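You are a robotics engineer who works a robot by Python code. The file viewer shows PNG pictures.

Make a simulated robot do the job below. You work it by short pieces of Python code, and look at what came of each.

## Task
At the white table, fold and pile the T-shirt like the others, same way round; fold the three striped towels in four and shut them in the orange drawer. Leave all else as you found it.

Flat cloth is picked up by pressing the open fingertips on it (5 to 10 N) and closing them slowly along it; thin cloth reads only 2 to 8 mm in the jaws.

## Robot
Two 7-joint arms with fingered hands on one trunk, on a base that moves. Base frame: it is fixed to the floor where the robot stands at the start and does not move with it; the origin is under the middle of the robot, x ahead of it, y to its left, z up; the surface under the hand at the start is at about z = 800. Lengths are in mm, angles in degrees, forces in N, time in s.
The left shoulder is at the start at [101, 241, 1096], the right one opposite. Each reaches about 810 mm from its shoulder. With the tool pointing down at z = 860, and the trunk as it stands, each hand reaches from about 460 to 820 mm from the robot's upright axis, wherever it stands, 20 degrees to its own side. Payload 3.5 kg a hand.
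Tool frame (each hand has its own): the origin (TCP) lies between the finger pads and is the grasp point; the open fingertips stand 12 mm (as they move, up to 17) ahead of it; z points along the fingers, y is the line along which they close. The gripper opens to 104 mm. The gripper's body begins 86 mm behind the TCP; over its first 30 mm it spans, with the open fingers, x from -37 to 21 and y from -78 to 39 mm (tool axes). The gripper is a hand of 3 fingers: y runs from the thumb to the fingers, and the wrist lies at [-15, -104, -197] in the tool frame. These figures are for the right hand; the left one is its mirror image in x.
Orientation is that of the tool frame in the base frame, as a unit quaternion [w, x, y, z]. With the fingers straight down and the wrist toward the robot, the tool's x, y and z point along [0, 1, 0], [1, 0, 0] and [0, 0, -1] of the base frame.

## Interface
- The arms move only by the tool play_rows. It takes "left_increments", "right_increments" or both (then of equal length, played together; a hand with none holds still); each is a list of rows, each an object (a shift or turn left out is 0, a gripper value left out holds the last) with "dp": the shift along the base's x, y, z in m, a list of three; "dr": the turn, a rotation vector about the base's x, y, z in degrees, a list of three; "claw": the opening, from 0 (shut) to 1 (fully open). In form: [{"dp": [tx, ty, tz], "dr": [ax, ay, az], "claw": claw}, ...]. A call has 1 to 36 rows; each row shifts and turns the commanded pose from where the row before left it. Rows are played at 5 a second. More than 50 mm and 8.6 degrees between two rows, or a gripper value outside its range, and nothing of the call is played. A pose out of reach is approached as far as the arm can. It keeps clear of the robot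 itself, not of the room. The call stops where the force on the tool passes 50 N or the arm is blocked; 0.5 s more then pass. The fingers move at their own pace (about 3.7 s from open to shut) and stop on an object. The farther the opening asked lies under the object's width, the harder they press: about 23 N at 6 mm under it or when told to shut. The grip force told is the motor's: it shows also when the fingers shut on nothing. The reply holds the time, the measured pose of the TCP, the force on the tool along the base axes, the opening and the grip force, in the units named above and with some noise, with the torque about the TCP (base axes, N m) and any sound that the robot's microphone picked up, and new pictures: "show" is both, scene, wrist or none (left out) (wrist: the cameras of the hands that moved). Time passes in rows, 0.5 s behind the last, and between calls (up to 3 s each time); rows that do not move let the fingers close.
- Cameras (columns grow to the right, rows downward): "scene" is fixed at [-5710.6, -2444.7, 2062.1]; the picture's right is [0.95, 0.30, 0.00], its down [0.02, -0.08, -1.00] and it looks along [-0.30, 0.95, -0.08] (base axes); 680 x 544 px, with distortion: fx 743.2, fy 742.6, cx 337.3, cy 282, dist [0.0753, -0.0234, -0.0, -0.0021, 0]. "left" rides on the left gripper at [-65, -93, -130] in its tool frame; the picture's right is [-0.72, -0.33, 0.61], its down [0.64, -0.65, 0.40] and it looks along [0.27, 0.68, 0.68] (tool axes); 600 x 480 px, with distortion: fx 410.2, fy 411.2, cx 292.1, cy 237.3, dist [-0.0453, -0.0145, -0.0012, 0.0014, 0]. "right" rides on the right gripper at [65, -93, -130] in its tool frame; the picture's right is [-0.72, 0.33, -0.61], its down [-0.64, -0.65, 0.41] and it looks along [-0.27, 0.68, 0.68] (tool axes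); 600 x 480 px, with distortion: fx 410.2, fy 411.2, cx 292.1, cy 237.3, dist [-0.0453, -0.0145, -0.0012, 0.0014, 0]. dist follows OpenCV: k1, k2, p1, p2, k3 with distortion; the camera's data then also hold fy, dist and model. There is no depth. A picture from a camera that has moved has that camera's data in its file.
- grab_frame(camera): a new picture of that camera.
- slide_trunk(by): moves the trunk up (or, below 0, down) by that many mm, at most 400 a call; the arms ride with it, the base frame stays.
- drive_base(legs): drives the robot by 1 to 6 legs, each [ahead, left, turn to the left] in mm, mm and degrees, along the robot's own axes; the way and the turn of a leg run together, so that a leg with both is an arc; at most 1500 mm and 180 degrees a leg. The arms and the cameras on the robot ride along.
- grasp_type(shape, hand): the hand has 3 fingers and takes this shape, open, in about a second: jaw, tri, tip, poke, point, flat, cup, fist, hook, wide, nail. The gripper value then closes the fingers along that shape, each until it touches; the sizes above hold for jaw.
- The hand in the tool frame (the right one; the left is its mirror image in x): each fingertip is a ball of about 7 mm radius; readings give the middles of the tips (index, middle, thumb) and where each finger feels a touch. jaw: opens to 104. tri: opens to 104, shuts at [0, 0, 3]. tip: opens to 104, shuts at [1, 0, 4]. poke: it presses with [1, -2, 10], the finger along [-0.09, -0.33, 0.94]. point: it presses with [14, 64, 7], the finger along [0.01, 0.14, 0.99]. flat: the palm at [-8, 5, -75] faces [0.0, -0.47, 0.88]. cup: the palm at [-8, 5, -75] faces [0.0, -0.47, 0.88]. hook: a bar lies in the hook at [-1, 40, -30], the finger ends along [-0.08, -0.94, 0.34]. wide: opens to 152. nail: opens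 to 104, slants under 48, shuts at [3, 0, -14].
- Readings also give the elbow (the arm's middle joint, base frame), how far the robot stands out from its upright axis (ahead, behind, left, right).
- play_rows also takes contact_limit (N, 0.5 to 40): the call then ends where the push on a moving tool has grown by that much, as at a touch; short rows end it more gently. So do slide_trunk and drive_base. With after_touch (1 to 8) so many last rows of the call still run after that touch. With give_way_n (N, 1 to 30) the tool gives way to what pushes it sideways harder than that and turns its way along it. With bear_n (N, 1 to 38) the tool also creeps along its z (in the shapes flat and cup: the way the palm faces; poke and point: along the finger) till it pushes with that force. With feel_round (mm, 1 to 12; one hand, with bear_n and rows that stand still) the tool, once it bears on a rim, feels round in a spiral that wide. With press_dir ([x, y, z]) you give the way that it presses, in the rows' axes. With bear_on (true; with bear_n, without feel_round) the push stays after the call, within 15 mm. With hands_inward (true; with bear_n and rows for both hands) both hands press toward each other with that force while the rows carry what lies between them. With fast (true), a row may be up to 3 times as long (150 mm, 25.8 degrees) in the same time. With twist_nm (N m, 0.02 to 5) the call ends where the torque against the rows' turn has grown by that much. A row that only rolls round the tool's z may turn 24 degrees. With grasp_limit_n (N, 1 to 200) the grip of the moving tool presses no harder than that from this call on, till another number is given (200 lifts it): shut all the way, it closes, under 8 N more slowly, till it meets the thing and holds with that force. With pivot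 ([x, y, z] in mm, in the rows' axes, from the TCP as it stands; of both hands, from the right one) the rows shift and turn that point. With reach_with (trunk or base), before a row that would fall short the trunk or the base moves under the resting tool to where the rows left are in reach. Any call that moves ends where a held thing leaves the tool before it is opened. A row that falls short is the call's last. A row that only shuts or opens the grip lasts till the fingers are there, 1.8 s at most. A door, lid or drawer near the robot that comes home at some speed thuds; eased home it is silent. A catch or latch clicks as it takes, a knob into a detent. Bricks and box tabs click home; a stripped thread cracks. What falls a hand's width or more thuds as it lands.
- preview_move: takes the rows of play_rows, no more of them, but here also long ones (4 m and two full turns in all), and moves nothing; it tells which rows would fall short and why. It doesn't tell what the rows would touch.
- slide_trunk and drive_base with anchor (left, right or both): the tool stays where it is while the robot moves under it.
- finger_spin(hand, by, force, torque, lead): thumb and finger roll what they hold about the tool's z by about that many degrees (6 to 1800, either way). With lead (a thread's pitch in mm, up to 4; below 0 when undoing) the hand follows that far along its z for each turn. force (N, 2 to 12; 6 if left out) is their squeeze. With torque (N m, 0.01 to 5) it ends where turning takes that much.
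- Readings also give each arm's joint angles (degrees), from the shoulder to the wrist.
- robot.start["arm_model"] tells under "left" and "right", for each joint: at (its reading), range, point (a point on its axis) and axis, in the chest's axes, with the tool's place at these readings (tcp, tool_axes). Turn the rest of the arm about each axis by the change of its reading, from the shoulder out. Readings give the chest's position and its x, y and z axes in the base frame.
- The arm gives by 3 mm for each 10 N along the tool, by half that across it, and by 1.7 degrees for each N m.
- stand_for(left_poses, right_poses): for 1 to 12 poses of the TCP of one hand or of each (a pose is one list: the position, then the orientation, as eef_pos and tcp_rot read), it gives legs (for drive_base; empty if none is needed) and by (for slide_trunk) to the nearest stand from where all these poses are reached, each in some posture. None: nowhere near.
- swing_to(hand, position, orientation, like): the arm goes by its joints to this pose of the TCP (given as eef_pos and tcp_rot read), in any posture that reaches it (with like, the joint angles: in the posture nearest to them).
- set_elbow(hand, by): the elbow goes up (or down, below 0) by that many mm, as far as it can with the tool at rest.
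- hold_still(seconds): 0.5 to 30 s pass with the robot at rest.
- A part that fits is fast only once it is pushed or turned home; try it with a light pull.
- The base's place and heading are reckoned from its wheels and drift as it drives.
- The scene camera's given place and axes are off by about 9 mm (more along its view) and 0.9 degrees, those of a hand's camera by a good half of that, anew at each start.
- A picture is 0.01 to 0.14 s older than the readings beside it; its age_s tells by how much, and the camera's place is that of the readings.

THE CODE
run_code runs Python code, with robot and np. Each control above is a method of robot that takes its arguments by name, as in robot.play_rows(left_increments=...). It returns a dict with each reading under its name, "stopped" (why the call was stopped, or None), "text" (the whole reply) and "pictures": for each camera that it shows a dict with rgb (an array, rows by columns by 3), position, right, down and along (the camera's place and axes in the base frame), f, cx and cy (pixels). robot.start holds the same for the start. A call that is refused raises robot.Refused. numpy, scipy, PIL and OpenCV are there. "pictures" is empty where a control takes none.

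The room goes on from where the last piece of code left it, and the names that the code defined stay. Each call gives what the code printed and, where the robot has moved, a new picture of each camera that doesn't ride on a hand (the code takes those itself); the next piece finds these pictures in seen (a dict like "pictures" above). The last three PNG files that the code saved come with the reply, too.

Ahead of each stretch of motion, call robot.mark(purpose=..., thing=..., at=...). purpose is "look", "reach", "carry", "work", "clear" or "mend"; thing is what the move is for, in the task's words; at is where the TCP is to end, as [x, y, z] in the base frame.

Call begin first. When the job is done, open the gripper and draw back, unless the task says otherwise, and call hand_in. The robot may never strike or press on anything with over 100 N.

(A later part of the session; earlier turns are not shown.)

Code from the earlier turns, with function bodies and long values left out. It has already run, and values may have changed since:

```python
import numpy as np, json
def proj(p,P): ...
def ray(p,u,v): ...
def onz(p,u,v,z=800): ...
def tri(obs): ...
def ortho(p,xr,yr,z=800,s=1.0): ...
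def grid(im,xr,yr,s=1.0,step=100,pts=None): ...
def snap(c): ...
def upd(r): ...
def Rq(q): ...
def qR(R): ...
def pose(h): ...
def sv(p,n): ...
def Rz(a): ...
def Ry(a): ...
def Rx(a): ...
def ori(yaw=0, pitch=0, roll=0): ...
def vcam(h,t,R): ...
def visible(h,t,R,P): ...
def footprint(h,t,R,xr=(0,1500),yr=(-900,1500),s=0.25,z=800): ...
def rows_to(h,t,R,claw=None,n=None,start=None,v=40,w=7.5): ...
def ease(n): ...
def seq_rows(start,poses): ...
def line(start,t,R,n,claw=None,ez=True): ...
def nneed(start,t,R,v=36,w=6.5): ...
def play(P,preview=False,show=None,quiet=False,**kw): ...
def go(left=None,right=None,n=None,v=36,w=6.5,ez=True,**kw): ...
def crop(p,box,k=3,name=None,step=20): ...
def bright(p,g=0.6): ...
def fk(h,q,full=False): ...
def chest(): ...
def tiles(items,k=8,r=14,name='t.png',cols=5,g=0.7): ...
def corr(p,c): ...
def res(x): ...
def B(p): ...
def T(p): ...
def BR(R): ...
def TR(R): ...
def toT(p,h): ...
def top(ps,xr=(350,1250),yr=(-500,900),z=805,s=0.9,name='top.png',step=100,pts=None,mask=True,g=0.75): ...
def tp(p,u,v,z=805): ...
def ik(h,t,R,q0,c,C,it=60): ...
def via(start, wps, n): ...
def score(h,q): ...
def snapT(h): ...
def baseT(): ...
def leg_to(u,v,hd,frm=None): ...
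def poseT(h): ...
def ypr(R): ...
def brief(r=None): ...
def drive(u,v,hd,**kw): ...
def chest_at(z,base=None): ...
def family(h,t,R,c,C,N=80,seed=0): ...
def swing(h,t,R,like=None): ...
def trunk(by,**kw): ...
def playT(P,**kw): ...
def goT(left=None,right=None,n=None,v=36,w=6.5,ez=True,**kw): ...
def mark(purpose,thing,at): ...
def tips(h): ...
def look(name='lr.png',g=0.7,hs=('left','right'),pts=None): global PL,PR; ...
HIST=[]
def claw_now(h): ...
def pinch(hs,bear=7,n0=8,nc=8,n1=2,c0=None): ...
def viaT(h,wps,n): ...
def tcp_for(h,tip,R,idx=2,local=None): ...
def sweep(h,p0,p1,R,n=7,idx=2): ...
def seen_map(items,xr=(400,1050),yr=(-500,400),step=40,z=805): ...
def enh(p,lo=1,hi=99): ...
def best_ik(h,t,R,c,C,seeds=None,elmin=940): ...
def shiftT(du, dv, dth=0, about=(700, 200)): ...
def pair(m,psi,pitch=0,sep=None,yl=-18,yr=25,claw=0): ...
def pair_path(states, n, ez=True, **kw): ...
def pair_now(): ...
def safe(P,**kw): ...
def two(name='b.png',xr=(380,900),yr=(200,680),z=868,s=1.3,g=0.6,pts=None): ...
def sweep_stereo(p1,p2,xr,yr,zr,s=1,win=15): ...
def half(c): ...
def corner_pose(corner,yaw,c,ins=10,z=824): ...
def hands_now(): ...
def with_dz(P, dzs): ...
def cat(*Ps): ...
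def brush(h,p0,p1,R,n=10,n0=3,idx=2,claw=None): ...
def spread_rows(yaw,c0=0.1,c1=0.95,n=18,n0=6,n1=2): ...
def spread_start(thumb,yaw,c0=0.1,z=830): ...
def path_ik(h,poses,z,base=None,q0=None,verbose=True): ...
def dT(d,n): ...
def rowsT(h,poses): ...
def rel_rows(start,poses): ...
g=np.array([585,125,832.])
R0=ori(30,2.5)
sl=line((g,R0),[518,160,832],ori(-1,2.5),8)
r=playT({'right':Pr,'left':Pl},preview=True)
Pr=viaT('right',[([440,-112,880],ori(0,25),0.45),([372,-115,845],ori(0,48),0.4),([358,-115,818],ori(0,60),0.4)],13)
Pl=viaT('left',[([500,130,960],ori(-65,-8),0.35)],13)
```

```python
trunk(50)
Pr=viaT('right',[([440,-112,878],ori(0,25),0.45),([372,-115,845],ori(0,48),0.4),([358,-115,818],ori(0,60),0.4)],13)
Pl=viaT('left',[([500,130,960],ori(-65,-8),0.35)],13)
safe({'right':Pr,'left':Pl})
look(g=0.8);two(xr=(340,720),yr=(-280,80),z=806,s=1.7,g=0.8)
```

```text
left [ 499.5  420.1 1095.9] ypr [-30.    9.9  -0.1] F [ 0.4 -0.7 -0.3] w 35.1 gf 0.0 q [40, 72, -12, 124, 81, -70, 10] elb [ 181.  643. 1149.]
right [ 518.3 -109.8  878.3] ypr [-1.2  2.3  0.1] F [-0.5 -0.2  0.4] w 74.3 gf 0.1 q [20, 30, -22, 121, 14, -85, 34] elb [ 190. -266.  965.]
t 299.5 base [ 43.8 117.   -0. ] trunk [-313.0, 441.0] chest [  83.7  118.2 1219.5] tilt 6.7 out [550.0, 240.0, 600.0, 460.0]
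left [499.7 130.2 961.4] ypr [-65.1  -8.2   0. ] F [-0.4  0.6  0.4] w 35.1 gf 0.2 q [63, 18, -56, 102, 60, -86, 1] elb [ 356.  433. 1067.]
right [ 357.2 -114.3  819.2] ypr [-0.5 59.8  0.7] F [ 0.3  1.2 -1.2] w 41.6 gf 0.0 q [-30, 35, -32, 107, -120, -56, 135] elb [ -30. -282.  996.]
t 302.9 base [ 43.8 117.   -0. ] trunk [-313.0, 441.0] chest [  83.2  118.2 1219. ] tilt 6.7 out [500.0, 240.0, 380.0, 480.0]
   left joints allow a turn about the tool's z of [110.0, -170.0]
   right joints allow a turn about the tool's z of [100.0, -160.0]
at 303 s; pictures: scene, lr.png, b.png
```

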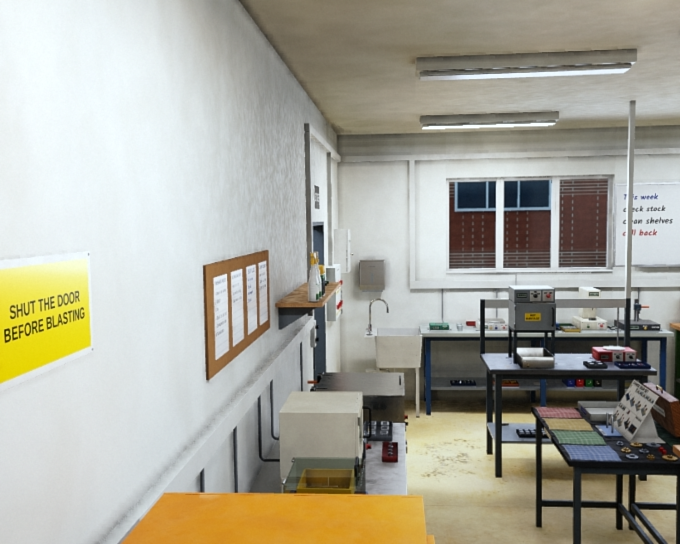

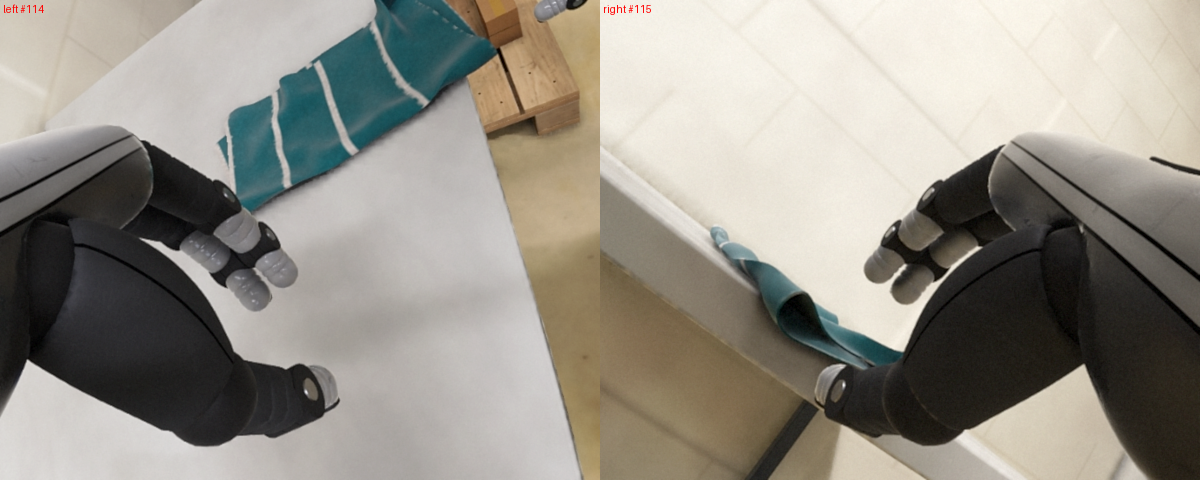

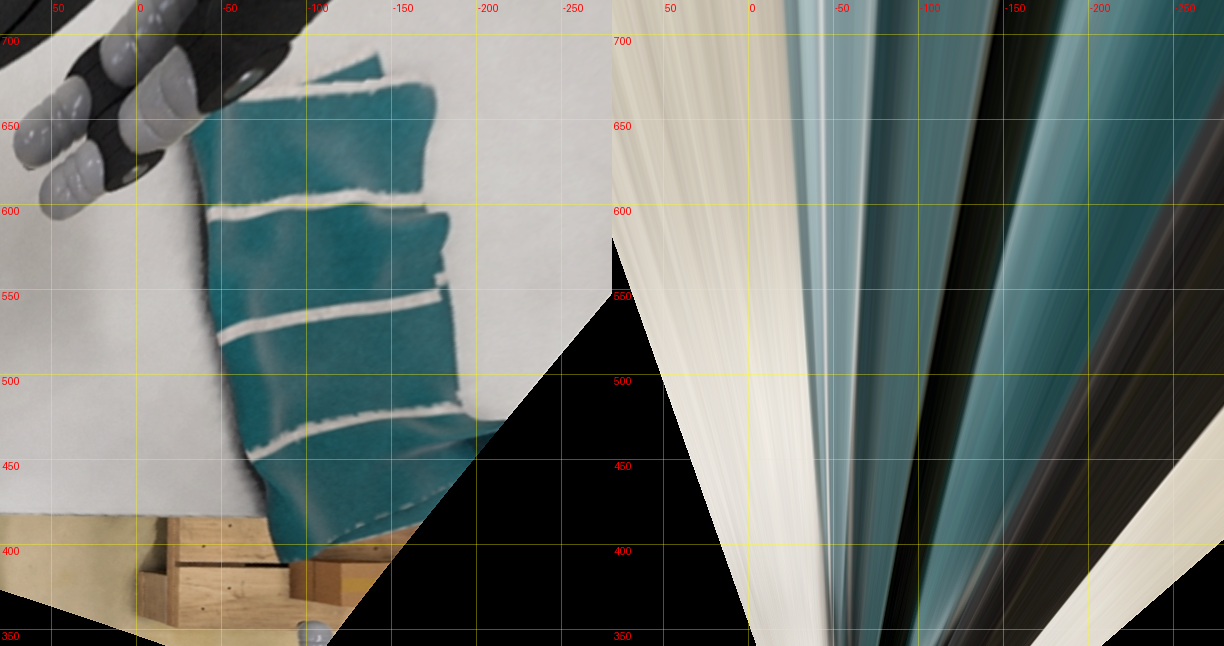

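```python
Rp=ori(8,35);Fi=np.array([-2.2,33.5,4])
a=tcp_for('right',[453,-132,822],Rp,local=Fi)
print(a,a+Rp.apply([0,-33.5,3]))
mark('work',"the teal striped towel: draw its end over the edge",a-[28,0,8])
safe({'right':viaT('right',[(a+[-12,0,16],Rp,0.5),(a,Rp,0.5)],7)},quiet=True)
r=upd(robot.play_rows(right_increments=[{}]*6+dT([-29,-2,0],5),bear_n=2.5,press_dir=[0,0,-1]));brief(r);print(tips('right'))
look(g=0.8);two(xr=(340,720),yr=(-280,80),z=806,s=1.7,g=0.8)
```

```text
[ 423.2 -134.   806.1] [ 397.8 -137.5  784.4]
left [499.6 130.4 961.4] ypr [-65.2  -8.2  -0.1] F [-0.1  0.4  0.5] w 35.1 gf 0.1 q [63, 19, -56, 102, 60, -86, 1] elb [ 356.  433. 1067.]
right [ 394.5 -136.   792.9] ypr [ 8.1 35.3 -0.2] F [0.4 0.1 0.3] w 50.6 gf 0.0 q [-31, 40, -17, 120, -71, -24, 98] elb [ -19. -308. 1011.]
t 307.3 base [ 43.8 117.   -0. ] trunk [-313.0, 441.0] chest [  83.2  118.2 1219. ] tilt 6.7 out [500.0, 240.0, 380.0, 500.0]
   right joints allow a turn about the tool's z of [80.0, -70.0]
[[ 422.8 -125.9  808.5]
 [ 425.1 -143.   808.7]
 [ 368.9 -139.9  770.7]]
at 307 s; pictures: scene, lr.png, b.png
```

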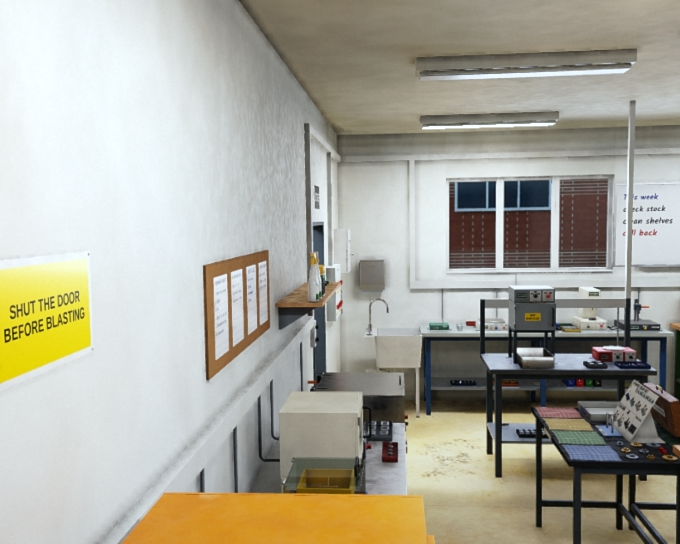

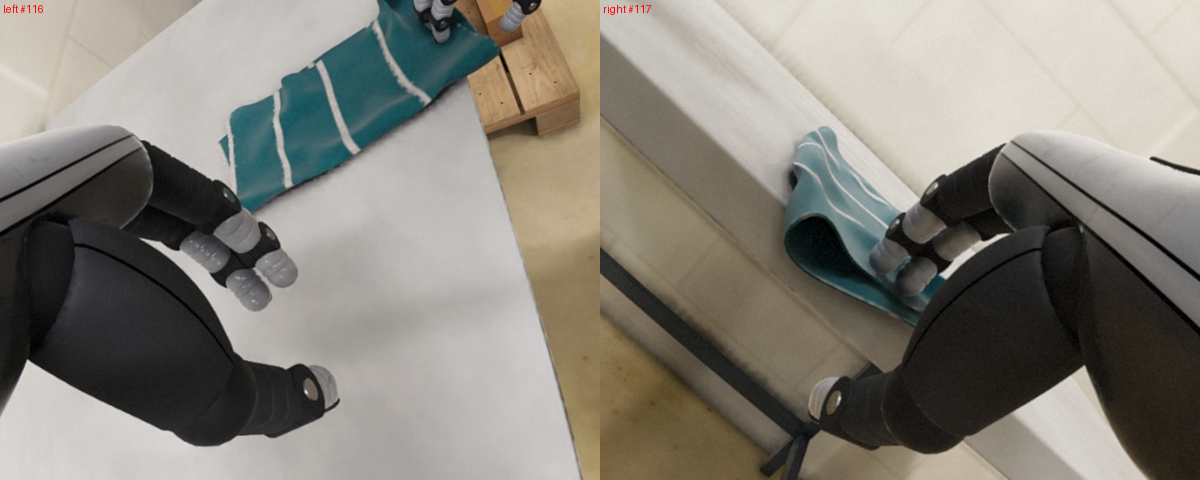

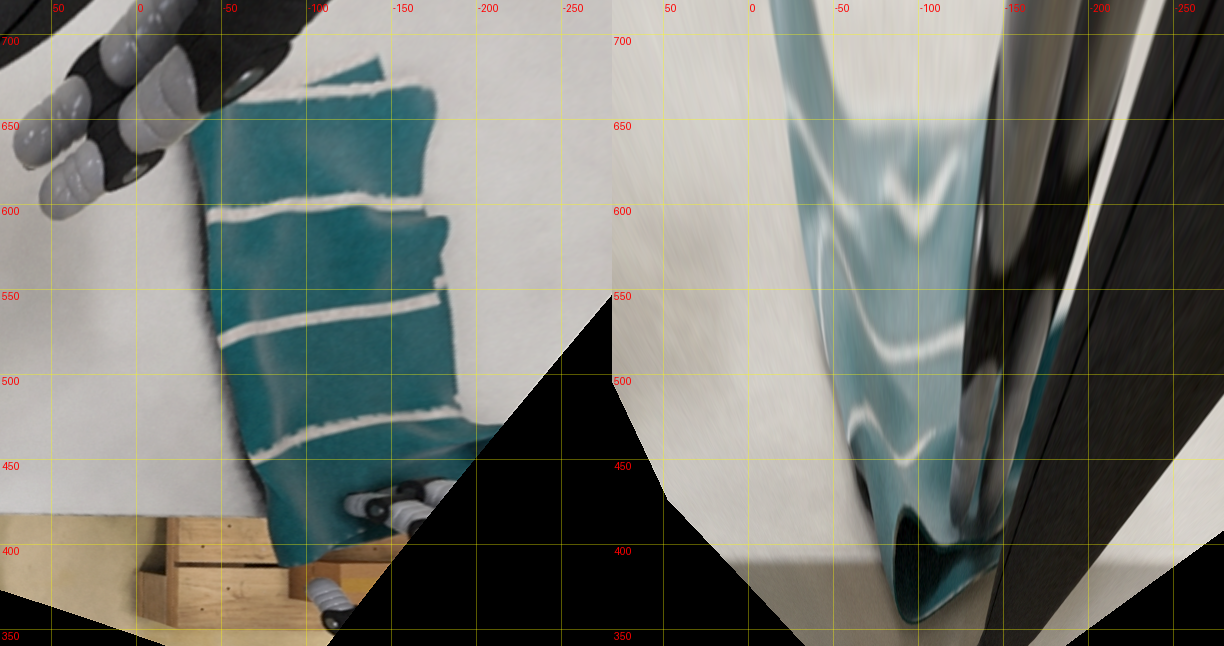

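```python
mark('mend',"the teal striped towel: draw its end over the edge",a-[28,0,14])
t,R=poseT('right');d=np.array([0,0,0.])
P=[(t+[3,0,12],R),(t+[20,2,17],R),(t+[34,3,10],R),(t+[36,3,2],R),(t+[36,3,-0.8],R),(t+[36,3,-0.8],R),(t+[36,3,-0.8],R)]
safe({'right':P})
r=upd(robot.play_rows(right_increments=dT([-30,-2,0],6)));brief(r)
look(g=0.8);two(xr=(340,720),yr=(-280,80),z=806,s=1.7,g=0.8)
```

```text
left [499.6 130.4 961.4] ypr [-65.2  -8.2  -0.1] F [-0.2  0.5  0.3] w 35.1 gf 0.0 q [63, 19, -56, 102, 60, -86, 1] elb [ 356.  433. 1067.]
right [ 430.1 -132.9  792.4] ypr [ 8.1 35.3 -0.2] F [-0.5  0.7  0.4] w 50.6 gf 0.0 q [-22, 40, -20, 117, -61, -24, 90] elb [  12. -309.  996.]
t 308.8 base [ 43.8 117.   -0. ] trunk [-313.0, 441.0] chest [  83.2  118.2 1219. ] tilt 6.7 out [500.0, 240.0, 380.0, 500.0]
   left_mean force [-0.22, 0.44, 0.22]
   right_mean force [-0.64, 0.18, 0.5]
   right joints allow a turn about the tool's z of [80.0, -280.0]
left [499.7 130.3 961.4] ypr [-65.2  -8.2  -0.1] F [-0.1  0.1  0. ] w 35.1 gf 0.1 q [63, 18, -56, 102, 60, -86, 1] elb [ 356.  433. 1067.]
right [ 400.3 -134.8  792.6] ypr [ 8.1 35.2 -0.3] F [0.7 0.7 0.2] w 52.1 gf 0.0 q [-30, 39, -17, 120, -68, -23, 95] elb [ -15. -306. 1007.]
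t 310.4 base [ 43.8 117.   -0. ] trunk [-313.0, 441.0] chest [  83.5  118.2 1218.2] tilt 6.8 out [500.0, 240.0, 380.0, 500.0]
   right joints allow a turn about the tool's z of [80.0, -280.0]
at 311 s; pictures: scene, lr.png, b.png
```

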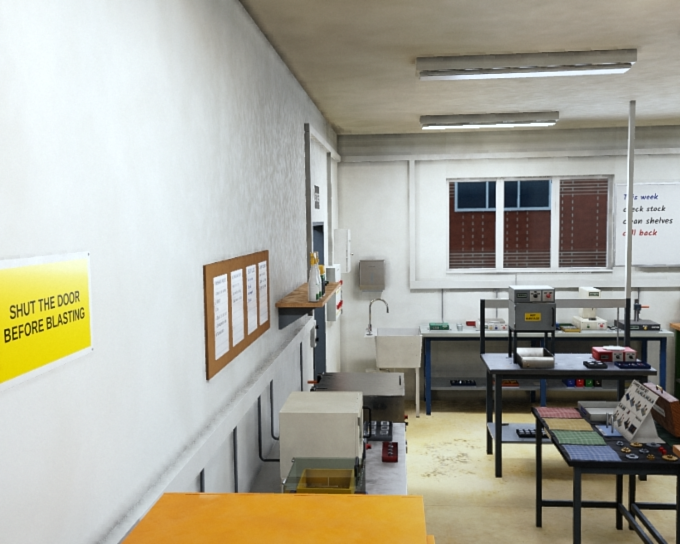

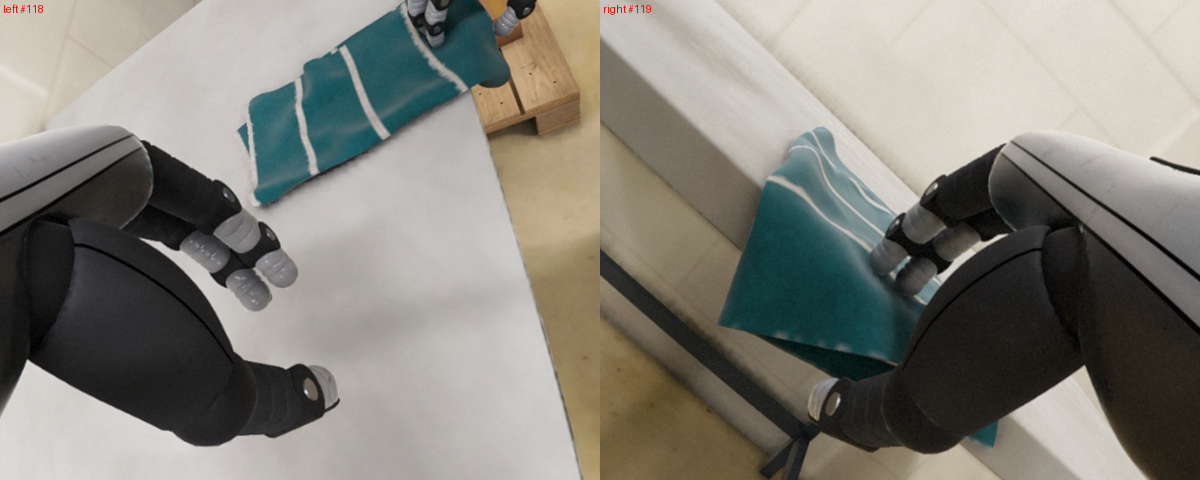

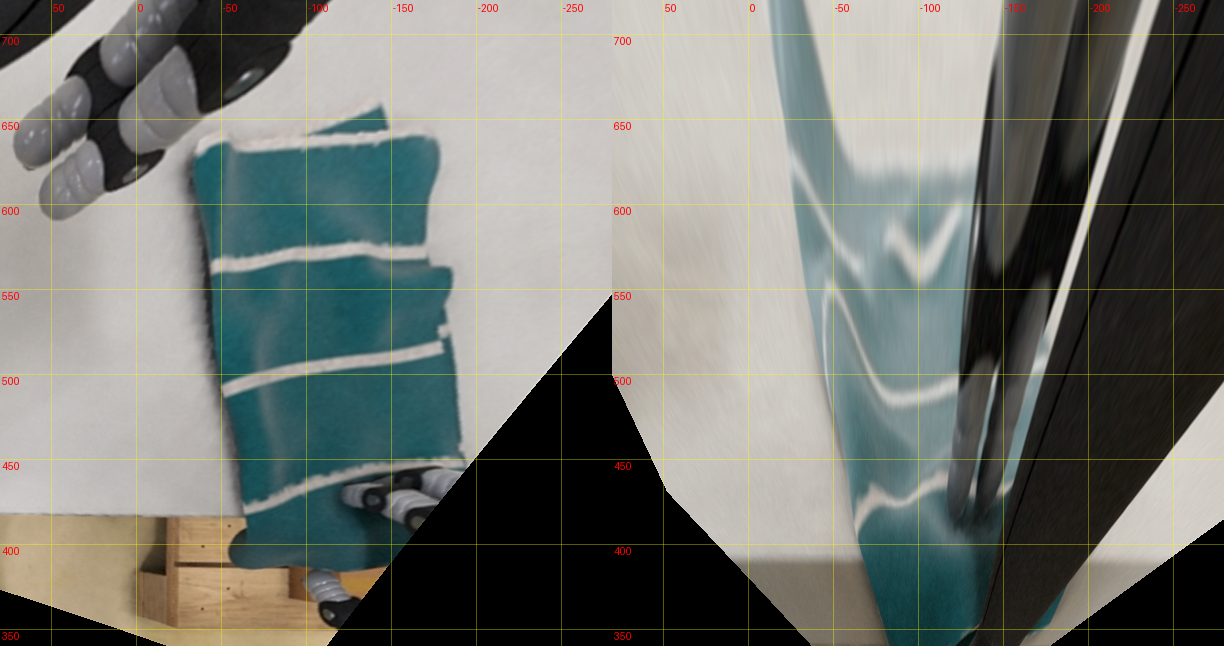

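```python
crop(bright(PL,0.7),(400,0,560,130),6,'a.png',10);crop(bright(PR,0.6),(100,150,420,470),3,'c.png')
def ray_pts(p,u,v,zs): return [onz(p,u,v,z).round() for z in zs]
for q in[(121,322),(298,360),(262,374)]:print(q,ray_pts(PR,*q,[790,775,760,745]))
for q in[(490,86),(509,78)]:print(q,ray_pts(PL,*q,[790,775,760,745]))
```

```text
(121, 322) [array([337., -90., 790.]), array([360., -90., 775.]), array([383., -89., 760.]), array([406., -88., 745.])]
(298, 360) [array([ 396., -151.,  790.]), array([ 433., -166.,  775.]), array([ 471., -180.,  760.]), array([ 509., -195.,  745.])]
(262, 374) [array([ 366., -135.,  790.]), array([ 396., -145.,  775.]), array([ 426., -156.,  760.]), array([ 456., -166.,  745.])]
(490, 86) [array([402., -70., 790.]), array([401., -82., 775.]), array([401., -93., 760.]), array([ 400., -105.,  745.])]
(509, 78) [array([387., -70., 790.]), array([386., -81., 775.]), array([384., -93., 760.]), array([ 383., -105.,  745.])]
at 311 s; pictures: a.png, c.png
```

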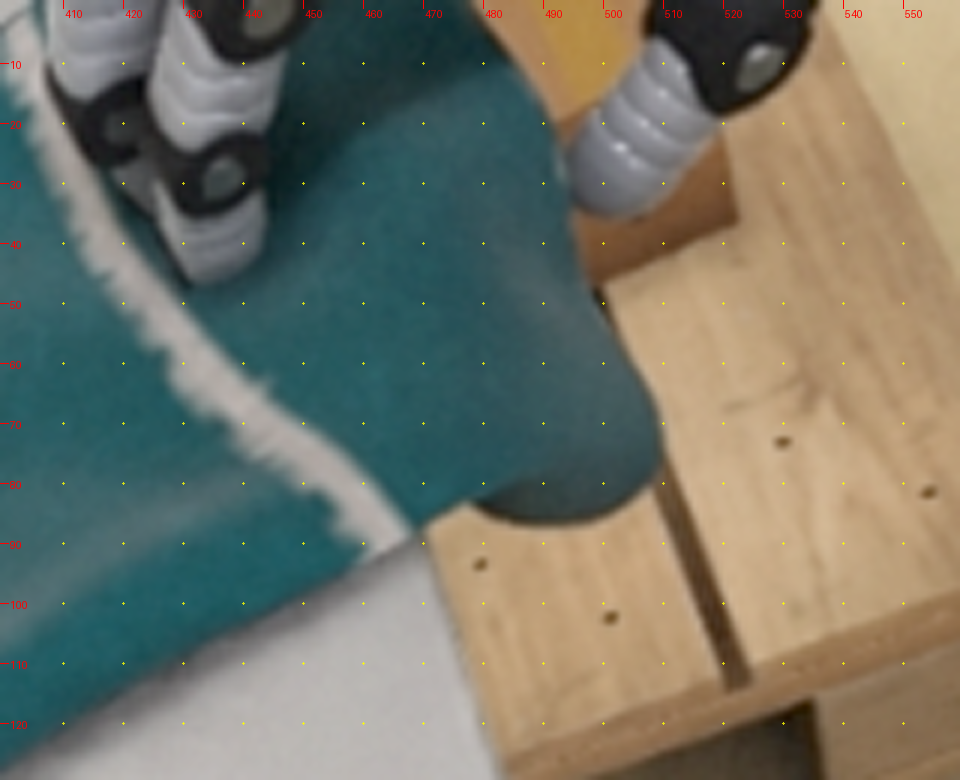

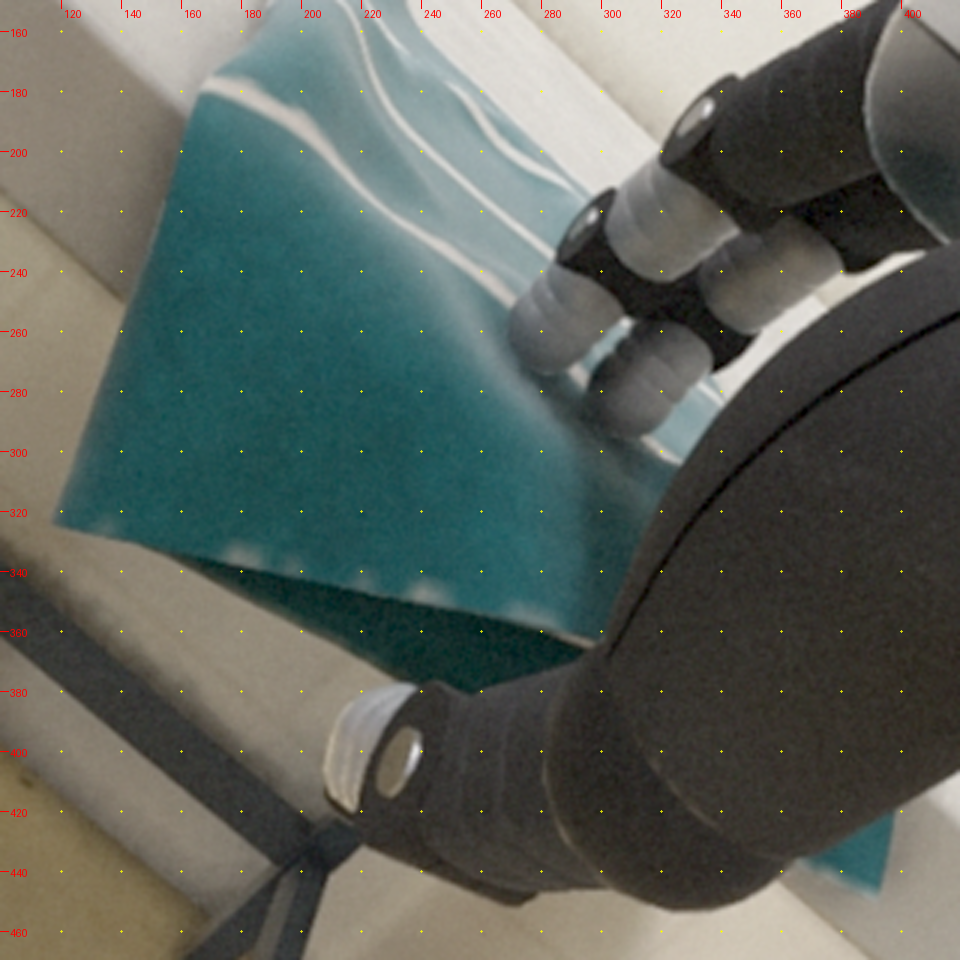

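```python
mark('reach',"the teal striped towel's overhanging end",[403,-128,795])
Pr=viaT('right',[([393,-133,803],ori(8,45),0.75),([378,-131,797],ori(8,72),0.75),([385,-129,793],ori(8,84),0.75),([403,-128,794],ori(8,85),0.75)],13)
safe({'right':Pr},contact_limit=6)
print(tips('right'))
look('lr1.png',g=0.7)
```

```text
left [499.6 130.2 961.6] ypr [-65.1  -8.1  -0. ] F [-0.2  0.   0.3] w 35.1 gf 0.1 q [63, 19, -56, 102, 60, -86, 1] elb [ 355.  433. 1067.]
right [ 403.2 -128.3  793.8] ypr [10.5 84.8 -2.2] F [-0.7  1.5 -2.7] w 78.5 gf 0.2 q [-1, 31, -51, 64, -133, -89, 162] elb [  83. -257.  946.]
t 314.3 base [ 43.8 117.   -0. ] trunk [-313.0, 441.0] chest [  83.2  118.1 1219.3] tilt 6.7 out [500.0, 240.0, 380.0, 450.0]
   right joints allow a turn about the tool's z of [20.0, -160.0]
[[ 410.1 -121.   839.6]
 [ 412.7 -137.9  839.8]
 [ 401.5 -128.3  746.8]]
at 314 s; pictures: scene, lr1.png
```

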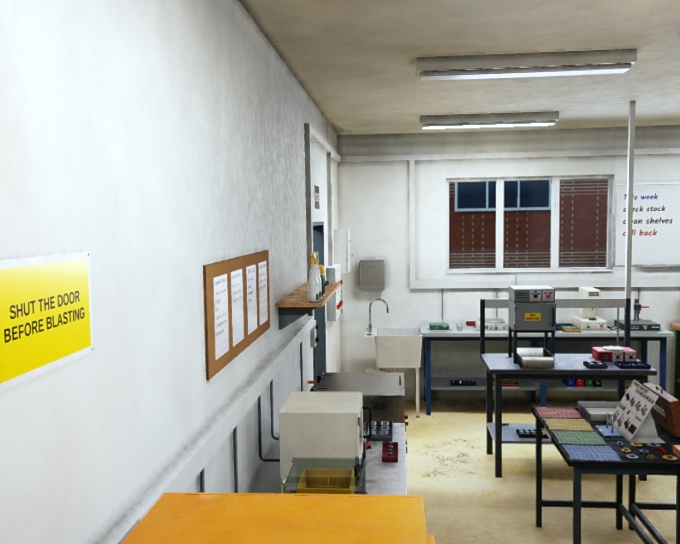

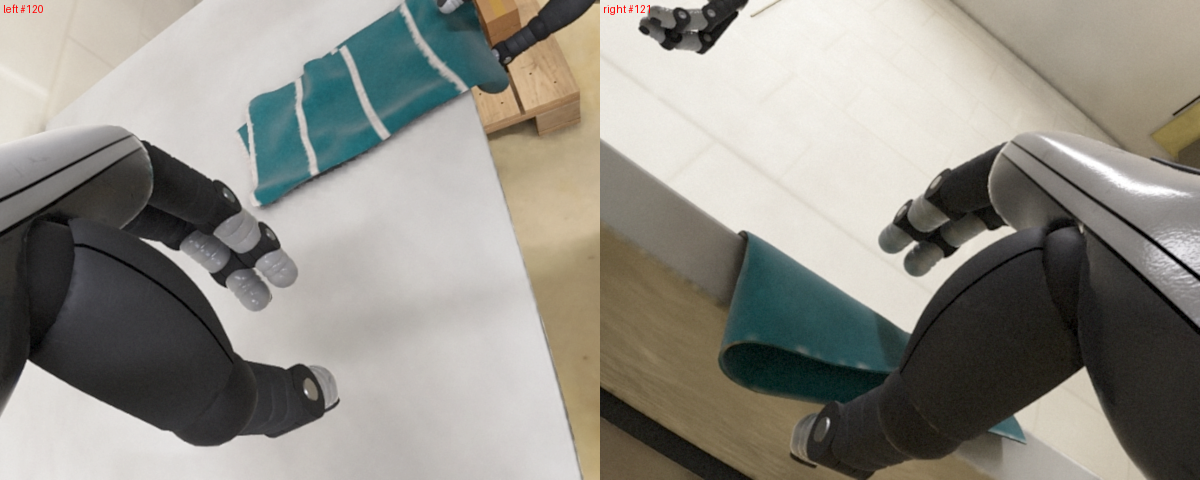

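```python
crop(bright(PR,0.5),(100,220,340,480),4,'c.png',10)
def onv(p,u,v,val,ax=1):
    d=ray(p,u,v);o=np.array(p['position']);return o+d*(val-o[ax])/d[ax]
def curve_tri(p1,pts1,p2,pts2):
    # for points on a curve in p1 find the nearest crossing with a polyline in p2
    q2=np.array(pts2,float);dense=np.vstack([np.linspace(q2[i],q2[i+1],30) for i in range(len(q2)-1)])
    for u,v in pts1:
        d=ray(p1,u,v);o=np.array(p1['position']);ts=np.arange(40,700,1.);X=o+ts[:,None]*d;a,b=proj(p2,X)
        D=np.hypot(a[:,None]-dense[:,0],b[:,None]-dense[:,1]).min(1);k=D.argmin();print((u,v),X[k].round(),round(D[k],1))
curve_tri(HIST[119],[(160,339),(200,360),(230,377)],PR,[(120,360),(128,378),(150,390),(190,398),(225,402),(300,410)])
curve_tri(HIST[119],[(160,334),(220,348),(280,358)],PR,[(125,348),(145,342),(190,349),(240,364),(290,372),(340,380)])
```

```text
(160, 339) [ 408. -106.  750.] 0.8
(200, 360) [ 404. -124.  757.] 0.4
(230, 377) [ 400. -138.  762.] 0.4
(160, 334) [ 391. -103.  762.] 0.9
(220, 348) [ 397. -125.  771.] 1.1
(280, 358) [ 403. -148.  782.] 0.3
at 314 s; pictures: c.png
```

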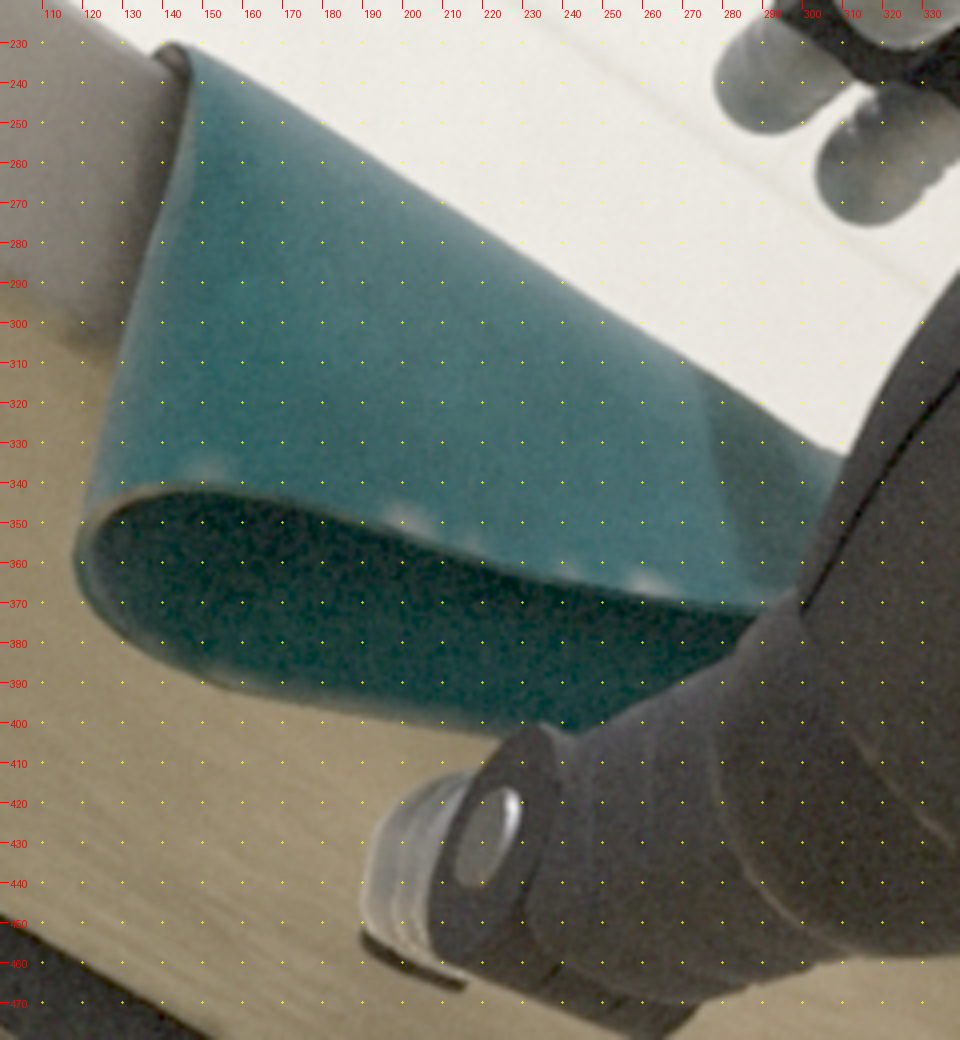

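```python
t,R=poseT('right');R=ori(8,85)
P=[(t+[8,-1,0],R,0.75),(t+[16,-2,0],R,0.75)]
cs=[0.70,0.65,0.60,0.55,0.50,0.44,0.38,0.31,0.24,0.17,0.1,0.03,0,0,0]
us=[15,12,8,4,1,-1,-2,-3,-4,-5,-5,-5,-5,-5,-5]
P+=[(t+[u,-2,min(i*0.6,6)],R,c) for i,(u,c) in enumerate(zip(us,cs))]
safe({'right':P});print(tips('right'))
look(g=0.7)
```

```text
left [499.7 130.3 961.4] ypr [-65.2  -8.2  -0.1] F [-0.4  0.6  0.1] w 35.1 gf 0.0 q [63, 19, -56, 102, 60, -86, 1] elb [ 355.  433. 1067.]
right [ 397.8 -129.9  798.8] ypr [ 4.5 84.9  3.3] F [ 0.3  1.7 -2.3] w 5.7 gf 23.5 q [-3, 32, -51, 67, -133, -89, 161] elb [  78. -262.  949.]
t 319.0 base [ 43.8 117.   -0. ] trunk [-313.0, 441.0] chest [  83.2  118.2 1219.3] tilt 6.7 out [500.0, 240.0, 380.0, 460.0]
   left_mean force [-0.34, 0.26, 0.39]
   right_mean force [-0.13, 1.57, -2.07]
   right joints allow a turn about the tool's z of [20.0, -170.0]
[[ 400.8 -126.7  806.2]
 [ 401.2 -140.6  804.4]
 [ 398.  -130.2  792.9]]
at 319 s; pictures: scene, lr.png
```

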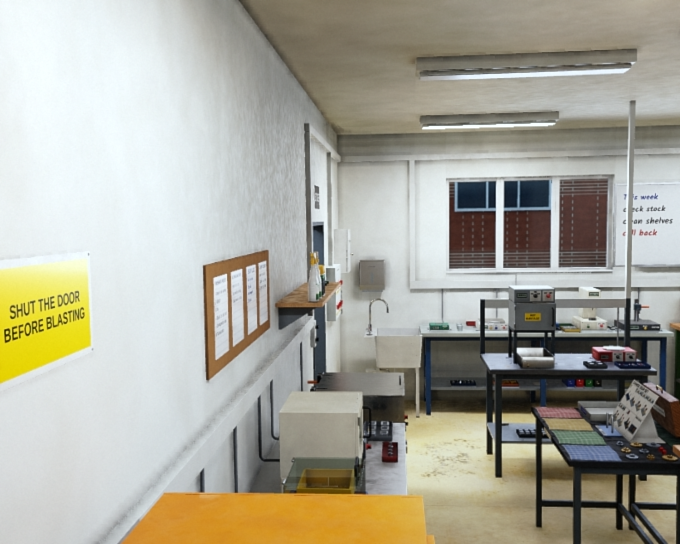

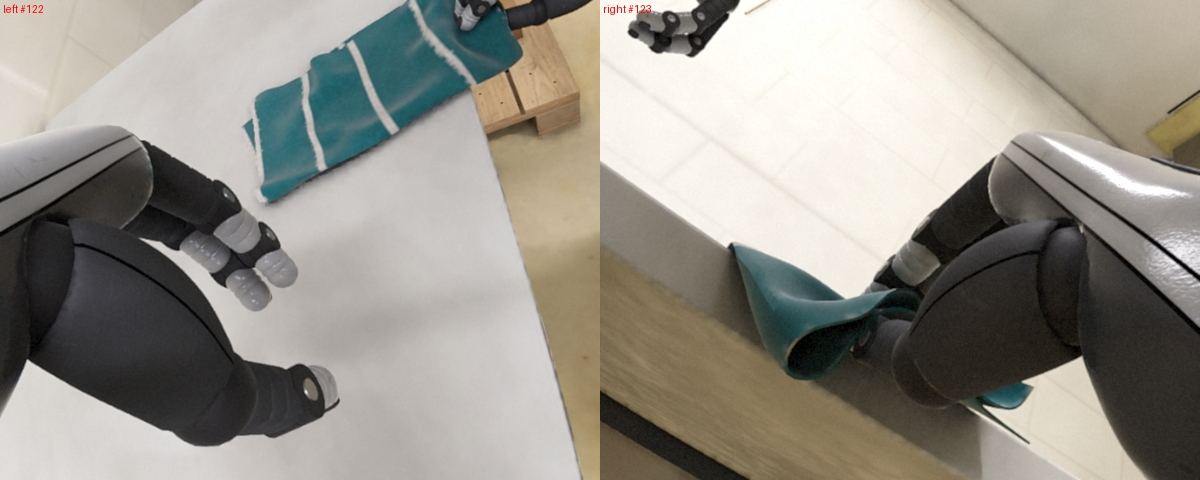

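```python
look()
two(xr=(350,750),yr=(-300,100),z=808,s=1.5)
```

```text
at 319 s; pictures: lr.png, b.png
```

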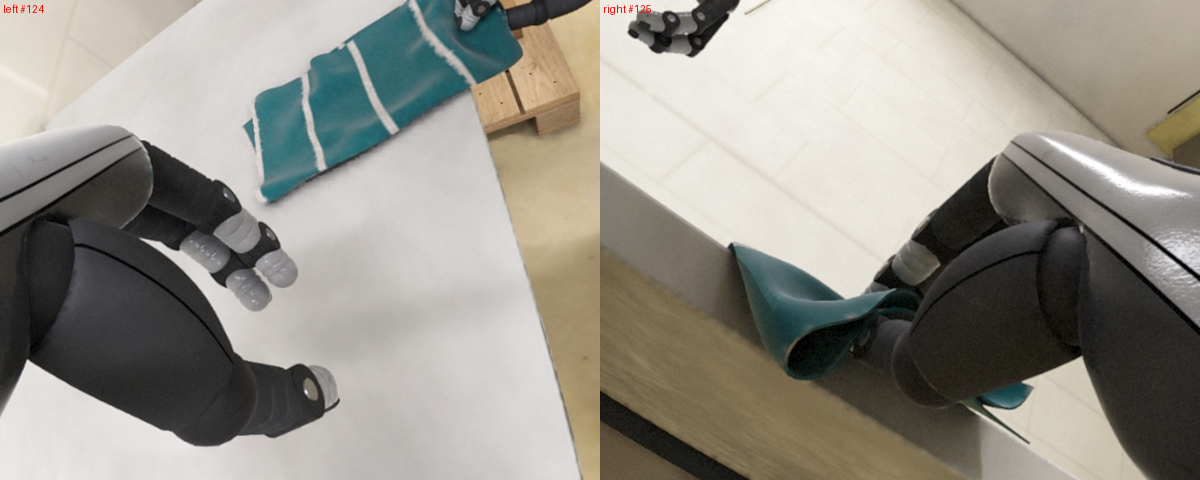

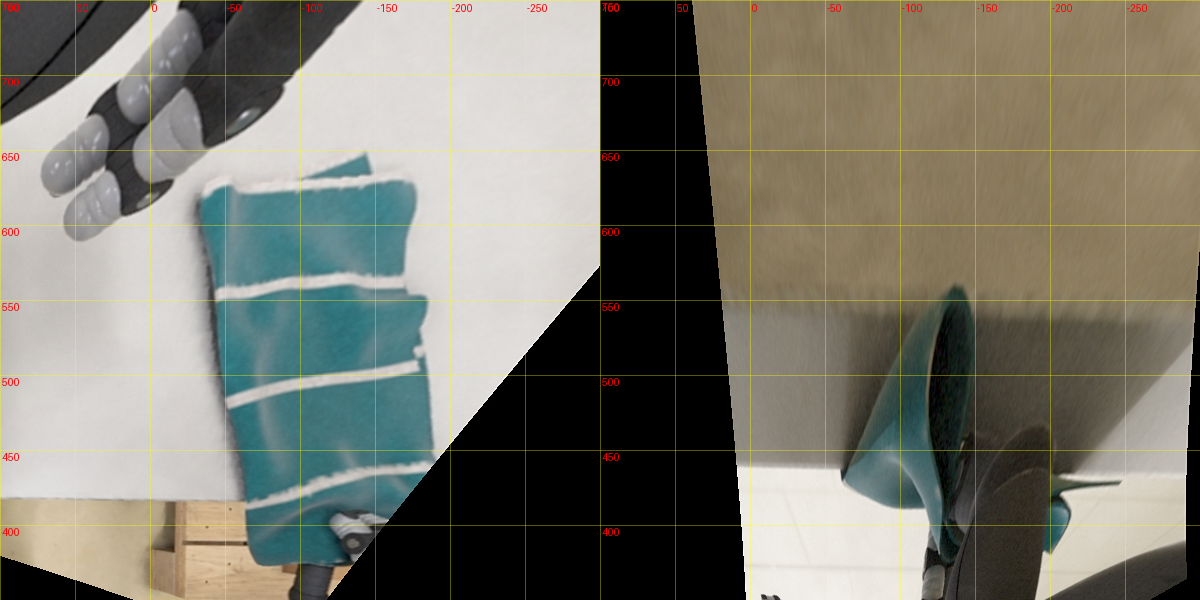

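```python
brief()
h0=poseT('right')[0];ax=Rz(7).apply([1,0,0])
def on(u,z): 
    p=h0+ax*(u-h0[0])/ax[0];p[2]=z;return p
for pe in(-30,-45,-55):
    wps=[(on(418,838),ori(8,52)),(on(452,878),ori(8,20)),(on(495,896),ori(8,-3)),(on(548,878),ori(8,pe*0.6)),(on(594,838),ori(8,pe))]
    P=viaT('right',wps,30)
    rows=seq_rows(poseT('right'),P);print(max(np.linalg.norm(a['dr']) for a in rows))
    r=playT({'right':P},preview=True)
```

```text
left [499.7 130.3 961.4] ypr [-65.2  -8.2  -0.1] F [-0.4  0.6  0.1] w 35.1 gf 0.0 q [63, 19, -56, 102, 60, -86, 1] elb [ 355.  433. 1067.]
right [ 397.8 -129.9  798.8] ypr [ 4.5 84.9  3.3] F [ 0.3  1.7 -2.3] w 5.7 gf 23.5 q [-3, 32, -51, 67, -133, -89, 161] elb [  78. -262.  949.]
t 319.0 base [ 43.8 117.   -0. ] trunk [-313.0, 441.0] chest [  83.2  118.2 1219.3] tilt 6.7 out [500.0, 240.0, 380.0, 460.0]
4.807571649720575
every row is in reach
right fingertips at the last pose, as now bent (base frame): [[617.0, 19.0, 832.0], [620.0, 7.0, 834.0], [607.0, 12.0, 840.0]]
5.435355213248909
every row is in reach
right fingertips at the last pose, as now bent (base frame): [[615.0, 19.0, 831.0], [619.0, 6.0, 833.0], [608.0, 13.0, 842.0]]
5.853877588934457
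right hand would fall short: row 29, 30 (row 29: the arm is stretched; short by 9.0 mm and 3.0 degrees; the last pose is in reach with the trunk moved by -150.0 mm; with reach_with the robot looks for a place from which the rows are in reach)
right fingertips at the last pose, as now bent (base frame): [[613.0, 18.0, 830.0], [618.0, 6.0, 833.0], [608.0, 13.0, 843.0]]
at 319 s; pictures: scene
```

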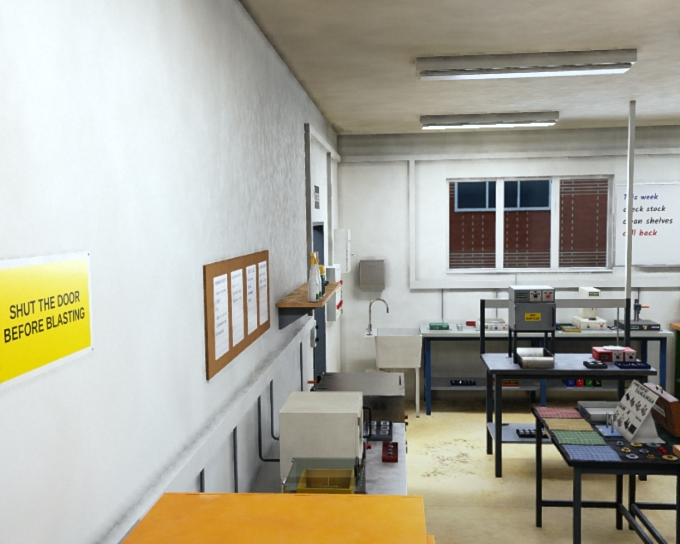

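```python
wps=[(on(418,838),ori(8,52)),(on(452,878),ori(8,20)),(on(492,894),ori(8,-3))]
mark('work','teal striped towel: second fold',on(594,838))
r=safe({'right':viaT('right',wps,20)})
look();two(xr=(350,750),yr=(-300,100),z=808,s=1.5)
```

```text
left [499.6 130.2 961.4] ypr [-65.1  -8.1  -0. ] F [-0.2  0.3  0.3] w 35.1 gf 0.1 q [63, 18, -56, 102, 60, -86, 1] elb [ 356.  433. 1067.]
right [ 492.1 -117.9  894.9] ypr [ 8.3 -2.5  0.1] F [-0.1 -0.1  0.3] w 5.5 gf 23.0 q [36, 54, -43, 125, 35, -77, 46] elb [ 216. -354. 1057.]
t 323.6 base [ 43.8 117.   -0. ] trunk [-313.0, 441.0] chest [  83.3  118.2 1218.9] tilt 6.7 out [500.0, 240.0, 380.0, 550.0]
   right joints allow a turn about the tool's z of [50.0, -210.0]
at 325 s; pictures: scene, lr.png, b.png
```

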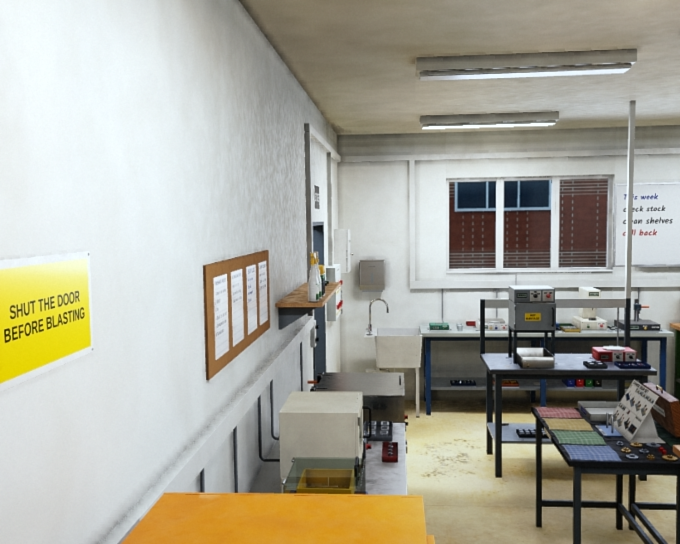

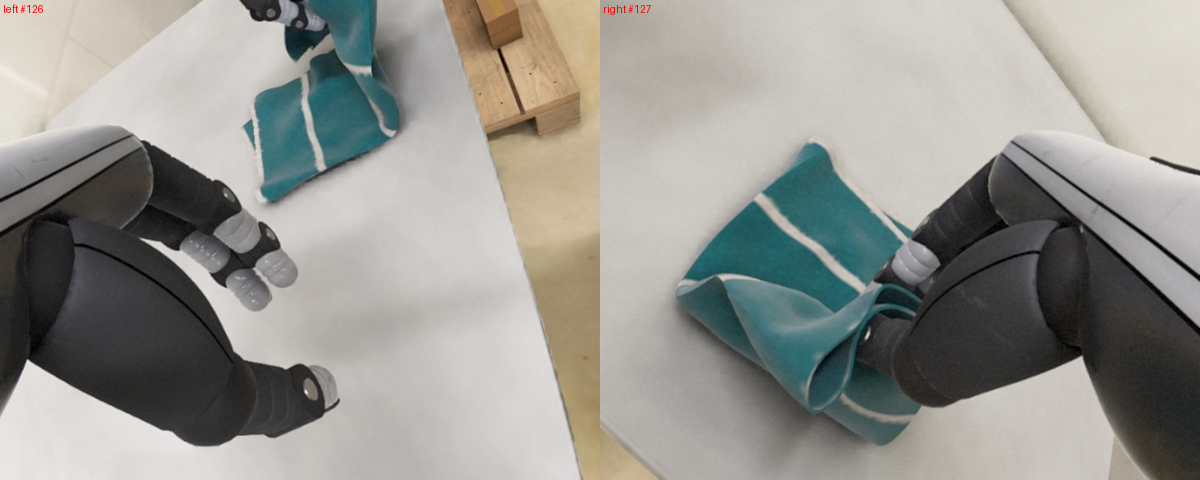

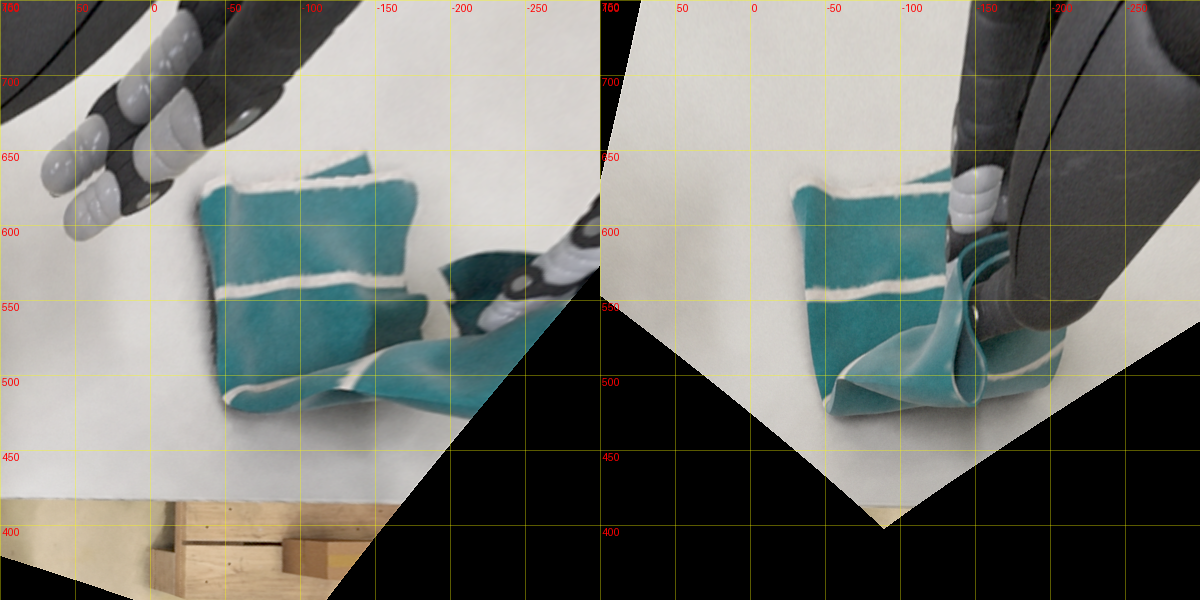

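```python
wps=[(on(545,880),ori(8,-25)),(on(586,842),ori(8,-45))]
r=safe({'right':viaT('right',wps,13)})
look();two(xr=(350,750),yr=(-300,100),z=815,s=1.5)
```

```text
left [499.6 130.  961.4] ypr [-65.1  -8.1  -0. ] F [-0.3  0.6  0.1] w 35.1 gf 0.1 q [63, 18, -56, 102, 60, -86, 1] elb [ 356.  433. 1067.]
right [ 585.9 -107.3  842.2] ypr [  8.1 -45.2   0.2] F [-0.2  0.5 -0.2] w 5.0 gf 23.2 q [72, 11, -54, 31, 52, -92, 6] elb [ 383. -158. 1104.]
t 328.3 base [ 43.8 117.   -0. ] trunk [-313.0, 441.0] chest [  83.3  118.  1218.9] tilt 6.7 out [660.0, 240.0, 380.0, 350.0]
   right joints allow a turn about the tool's z of [40.0, -10.0]
at 328 s; pictures: scene, lr.png, b.png
```

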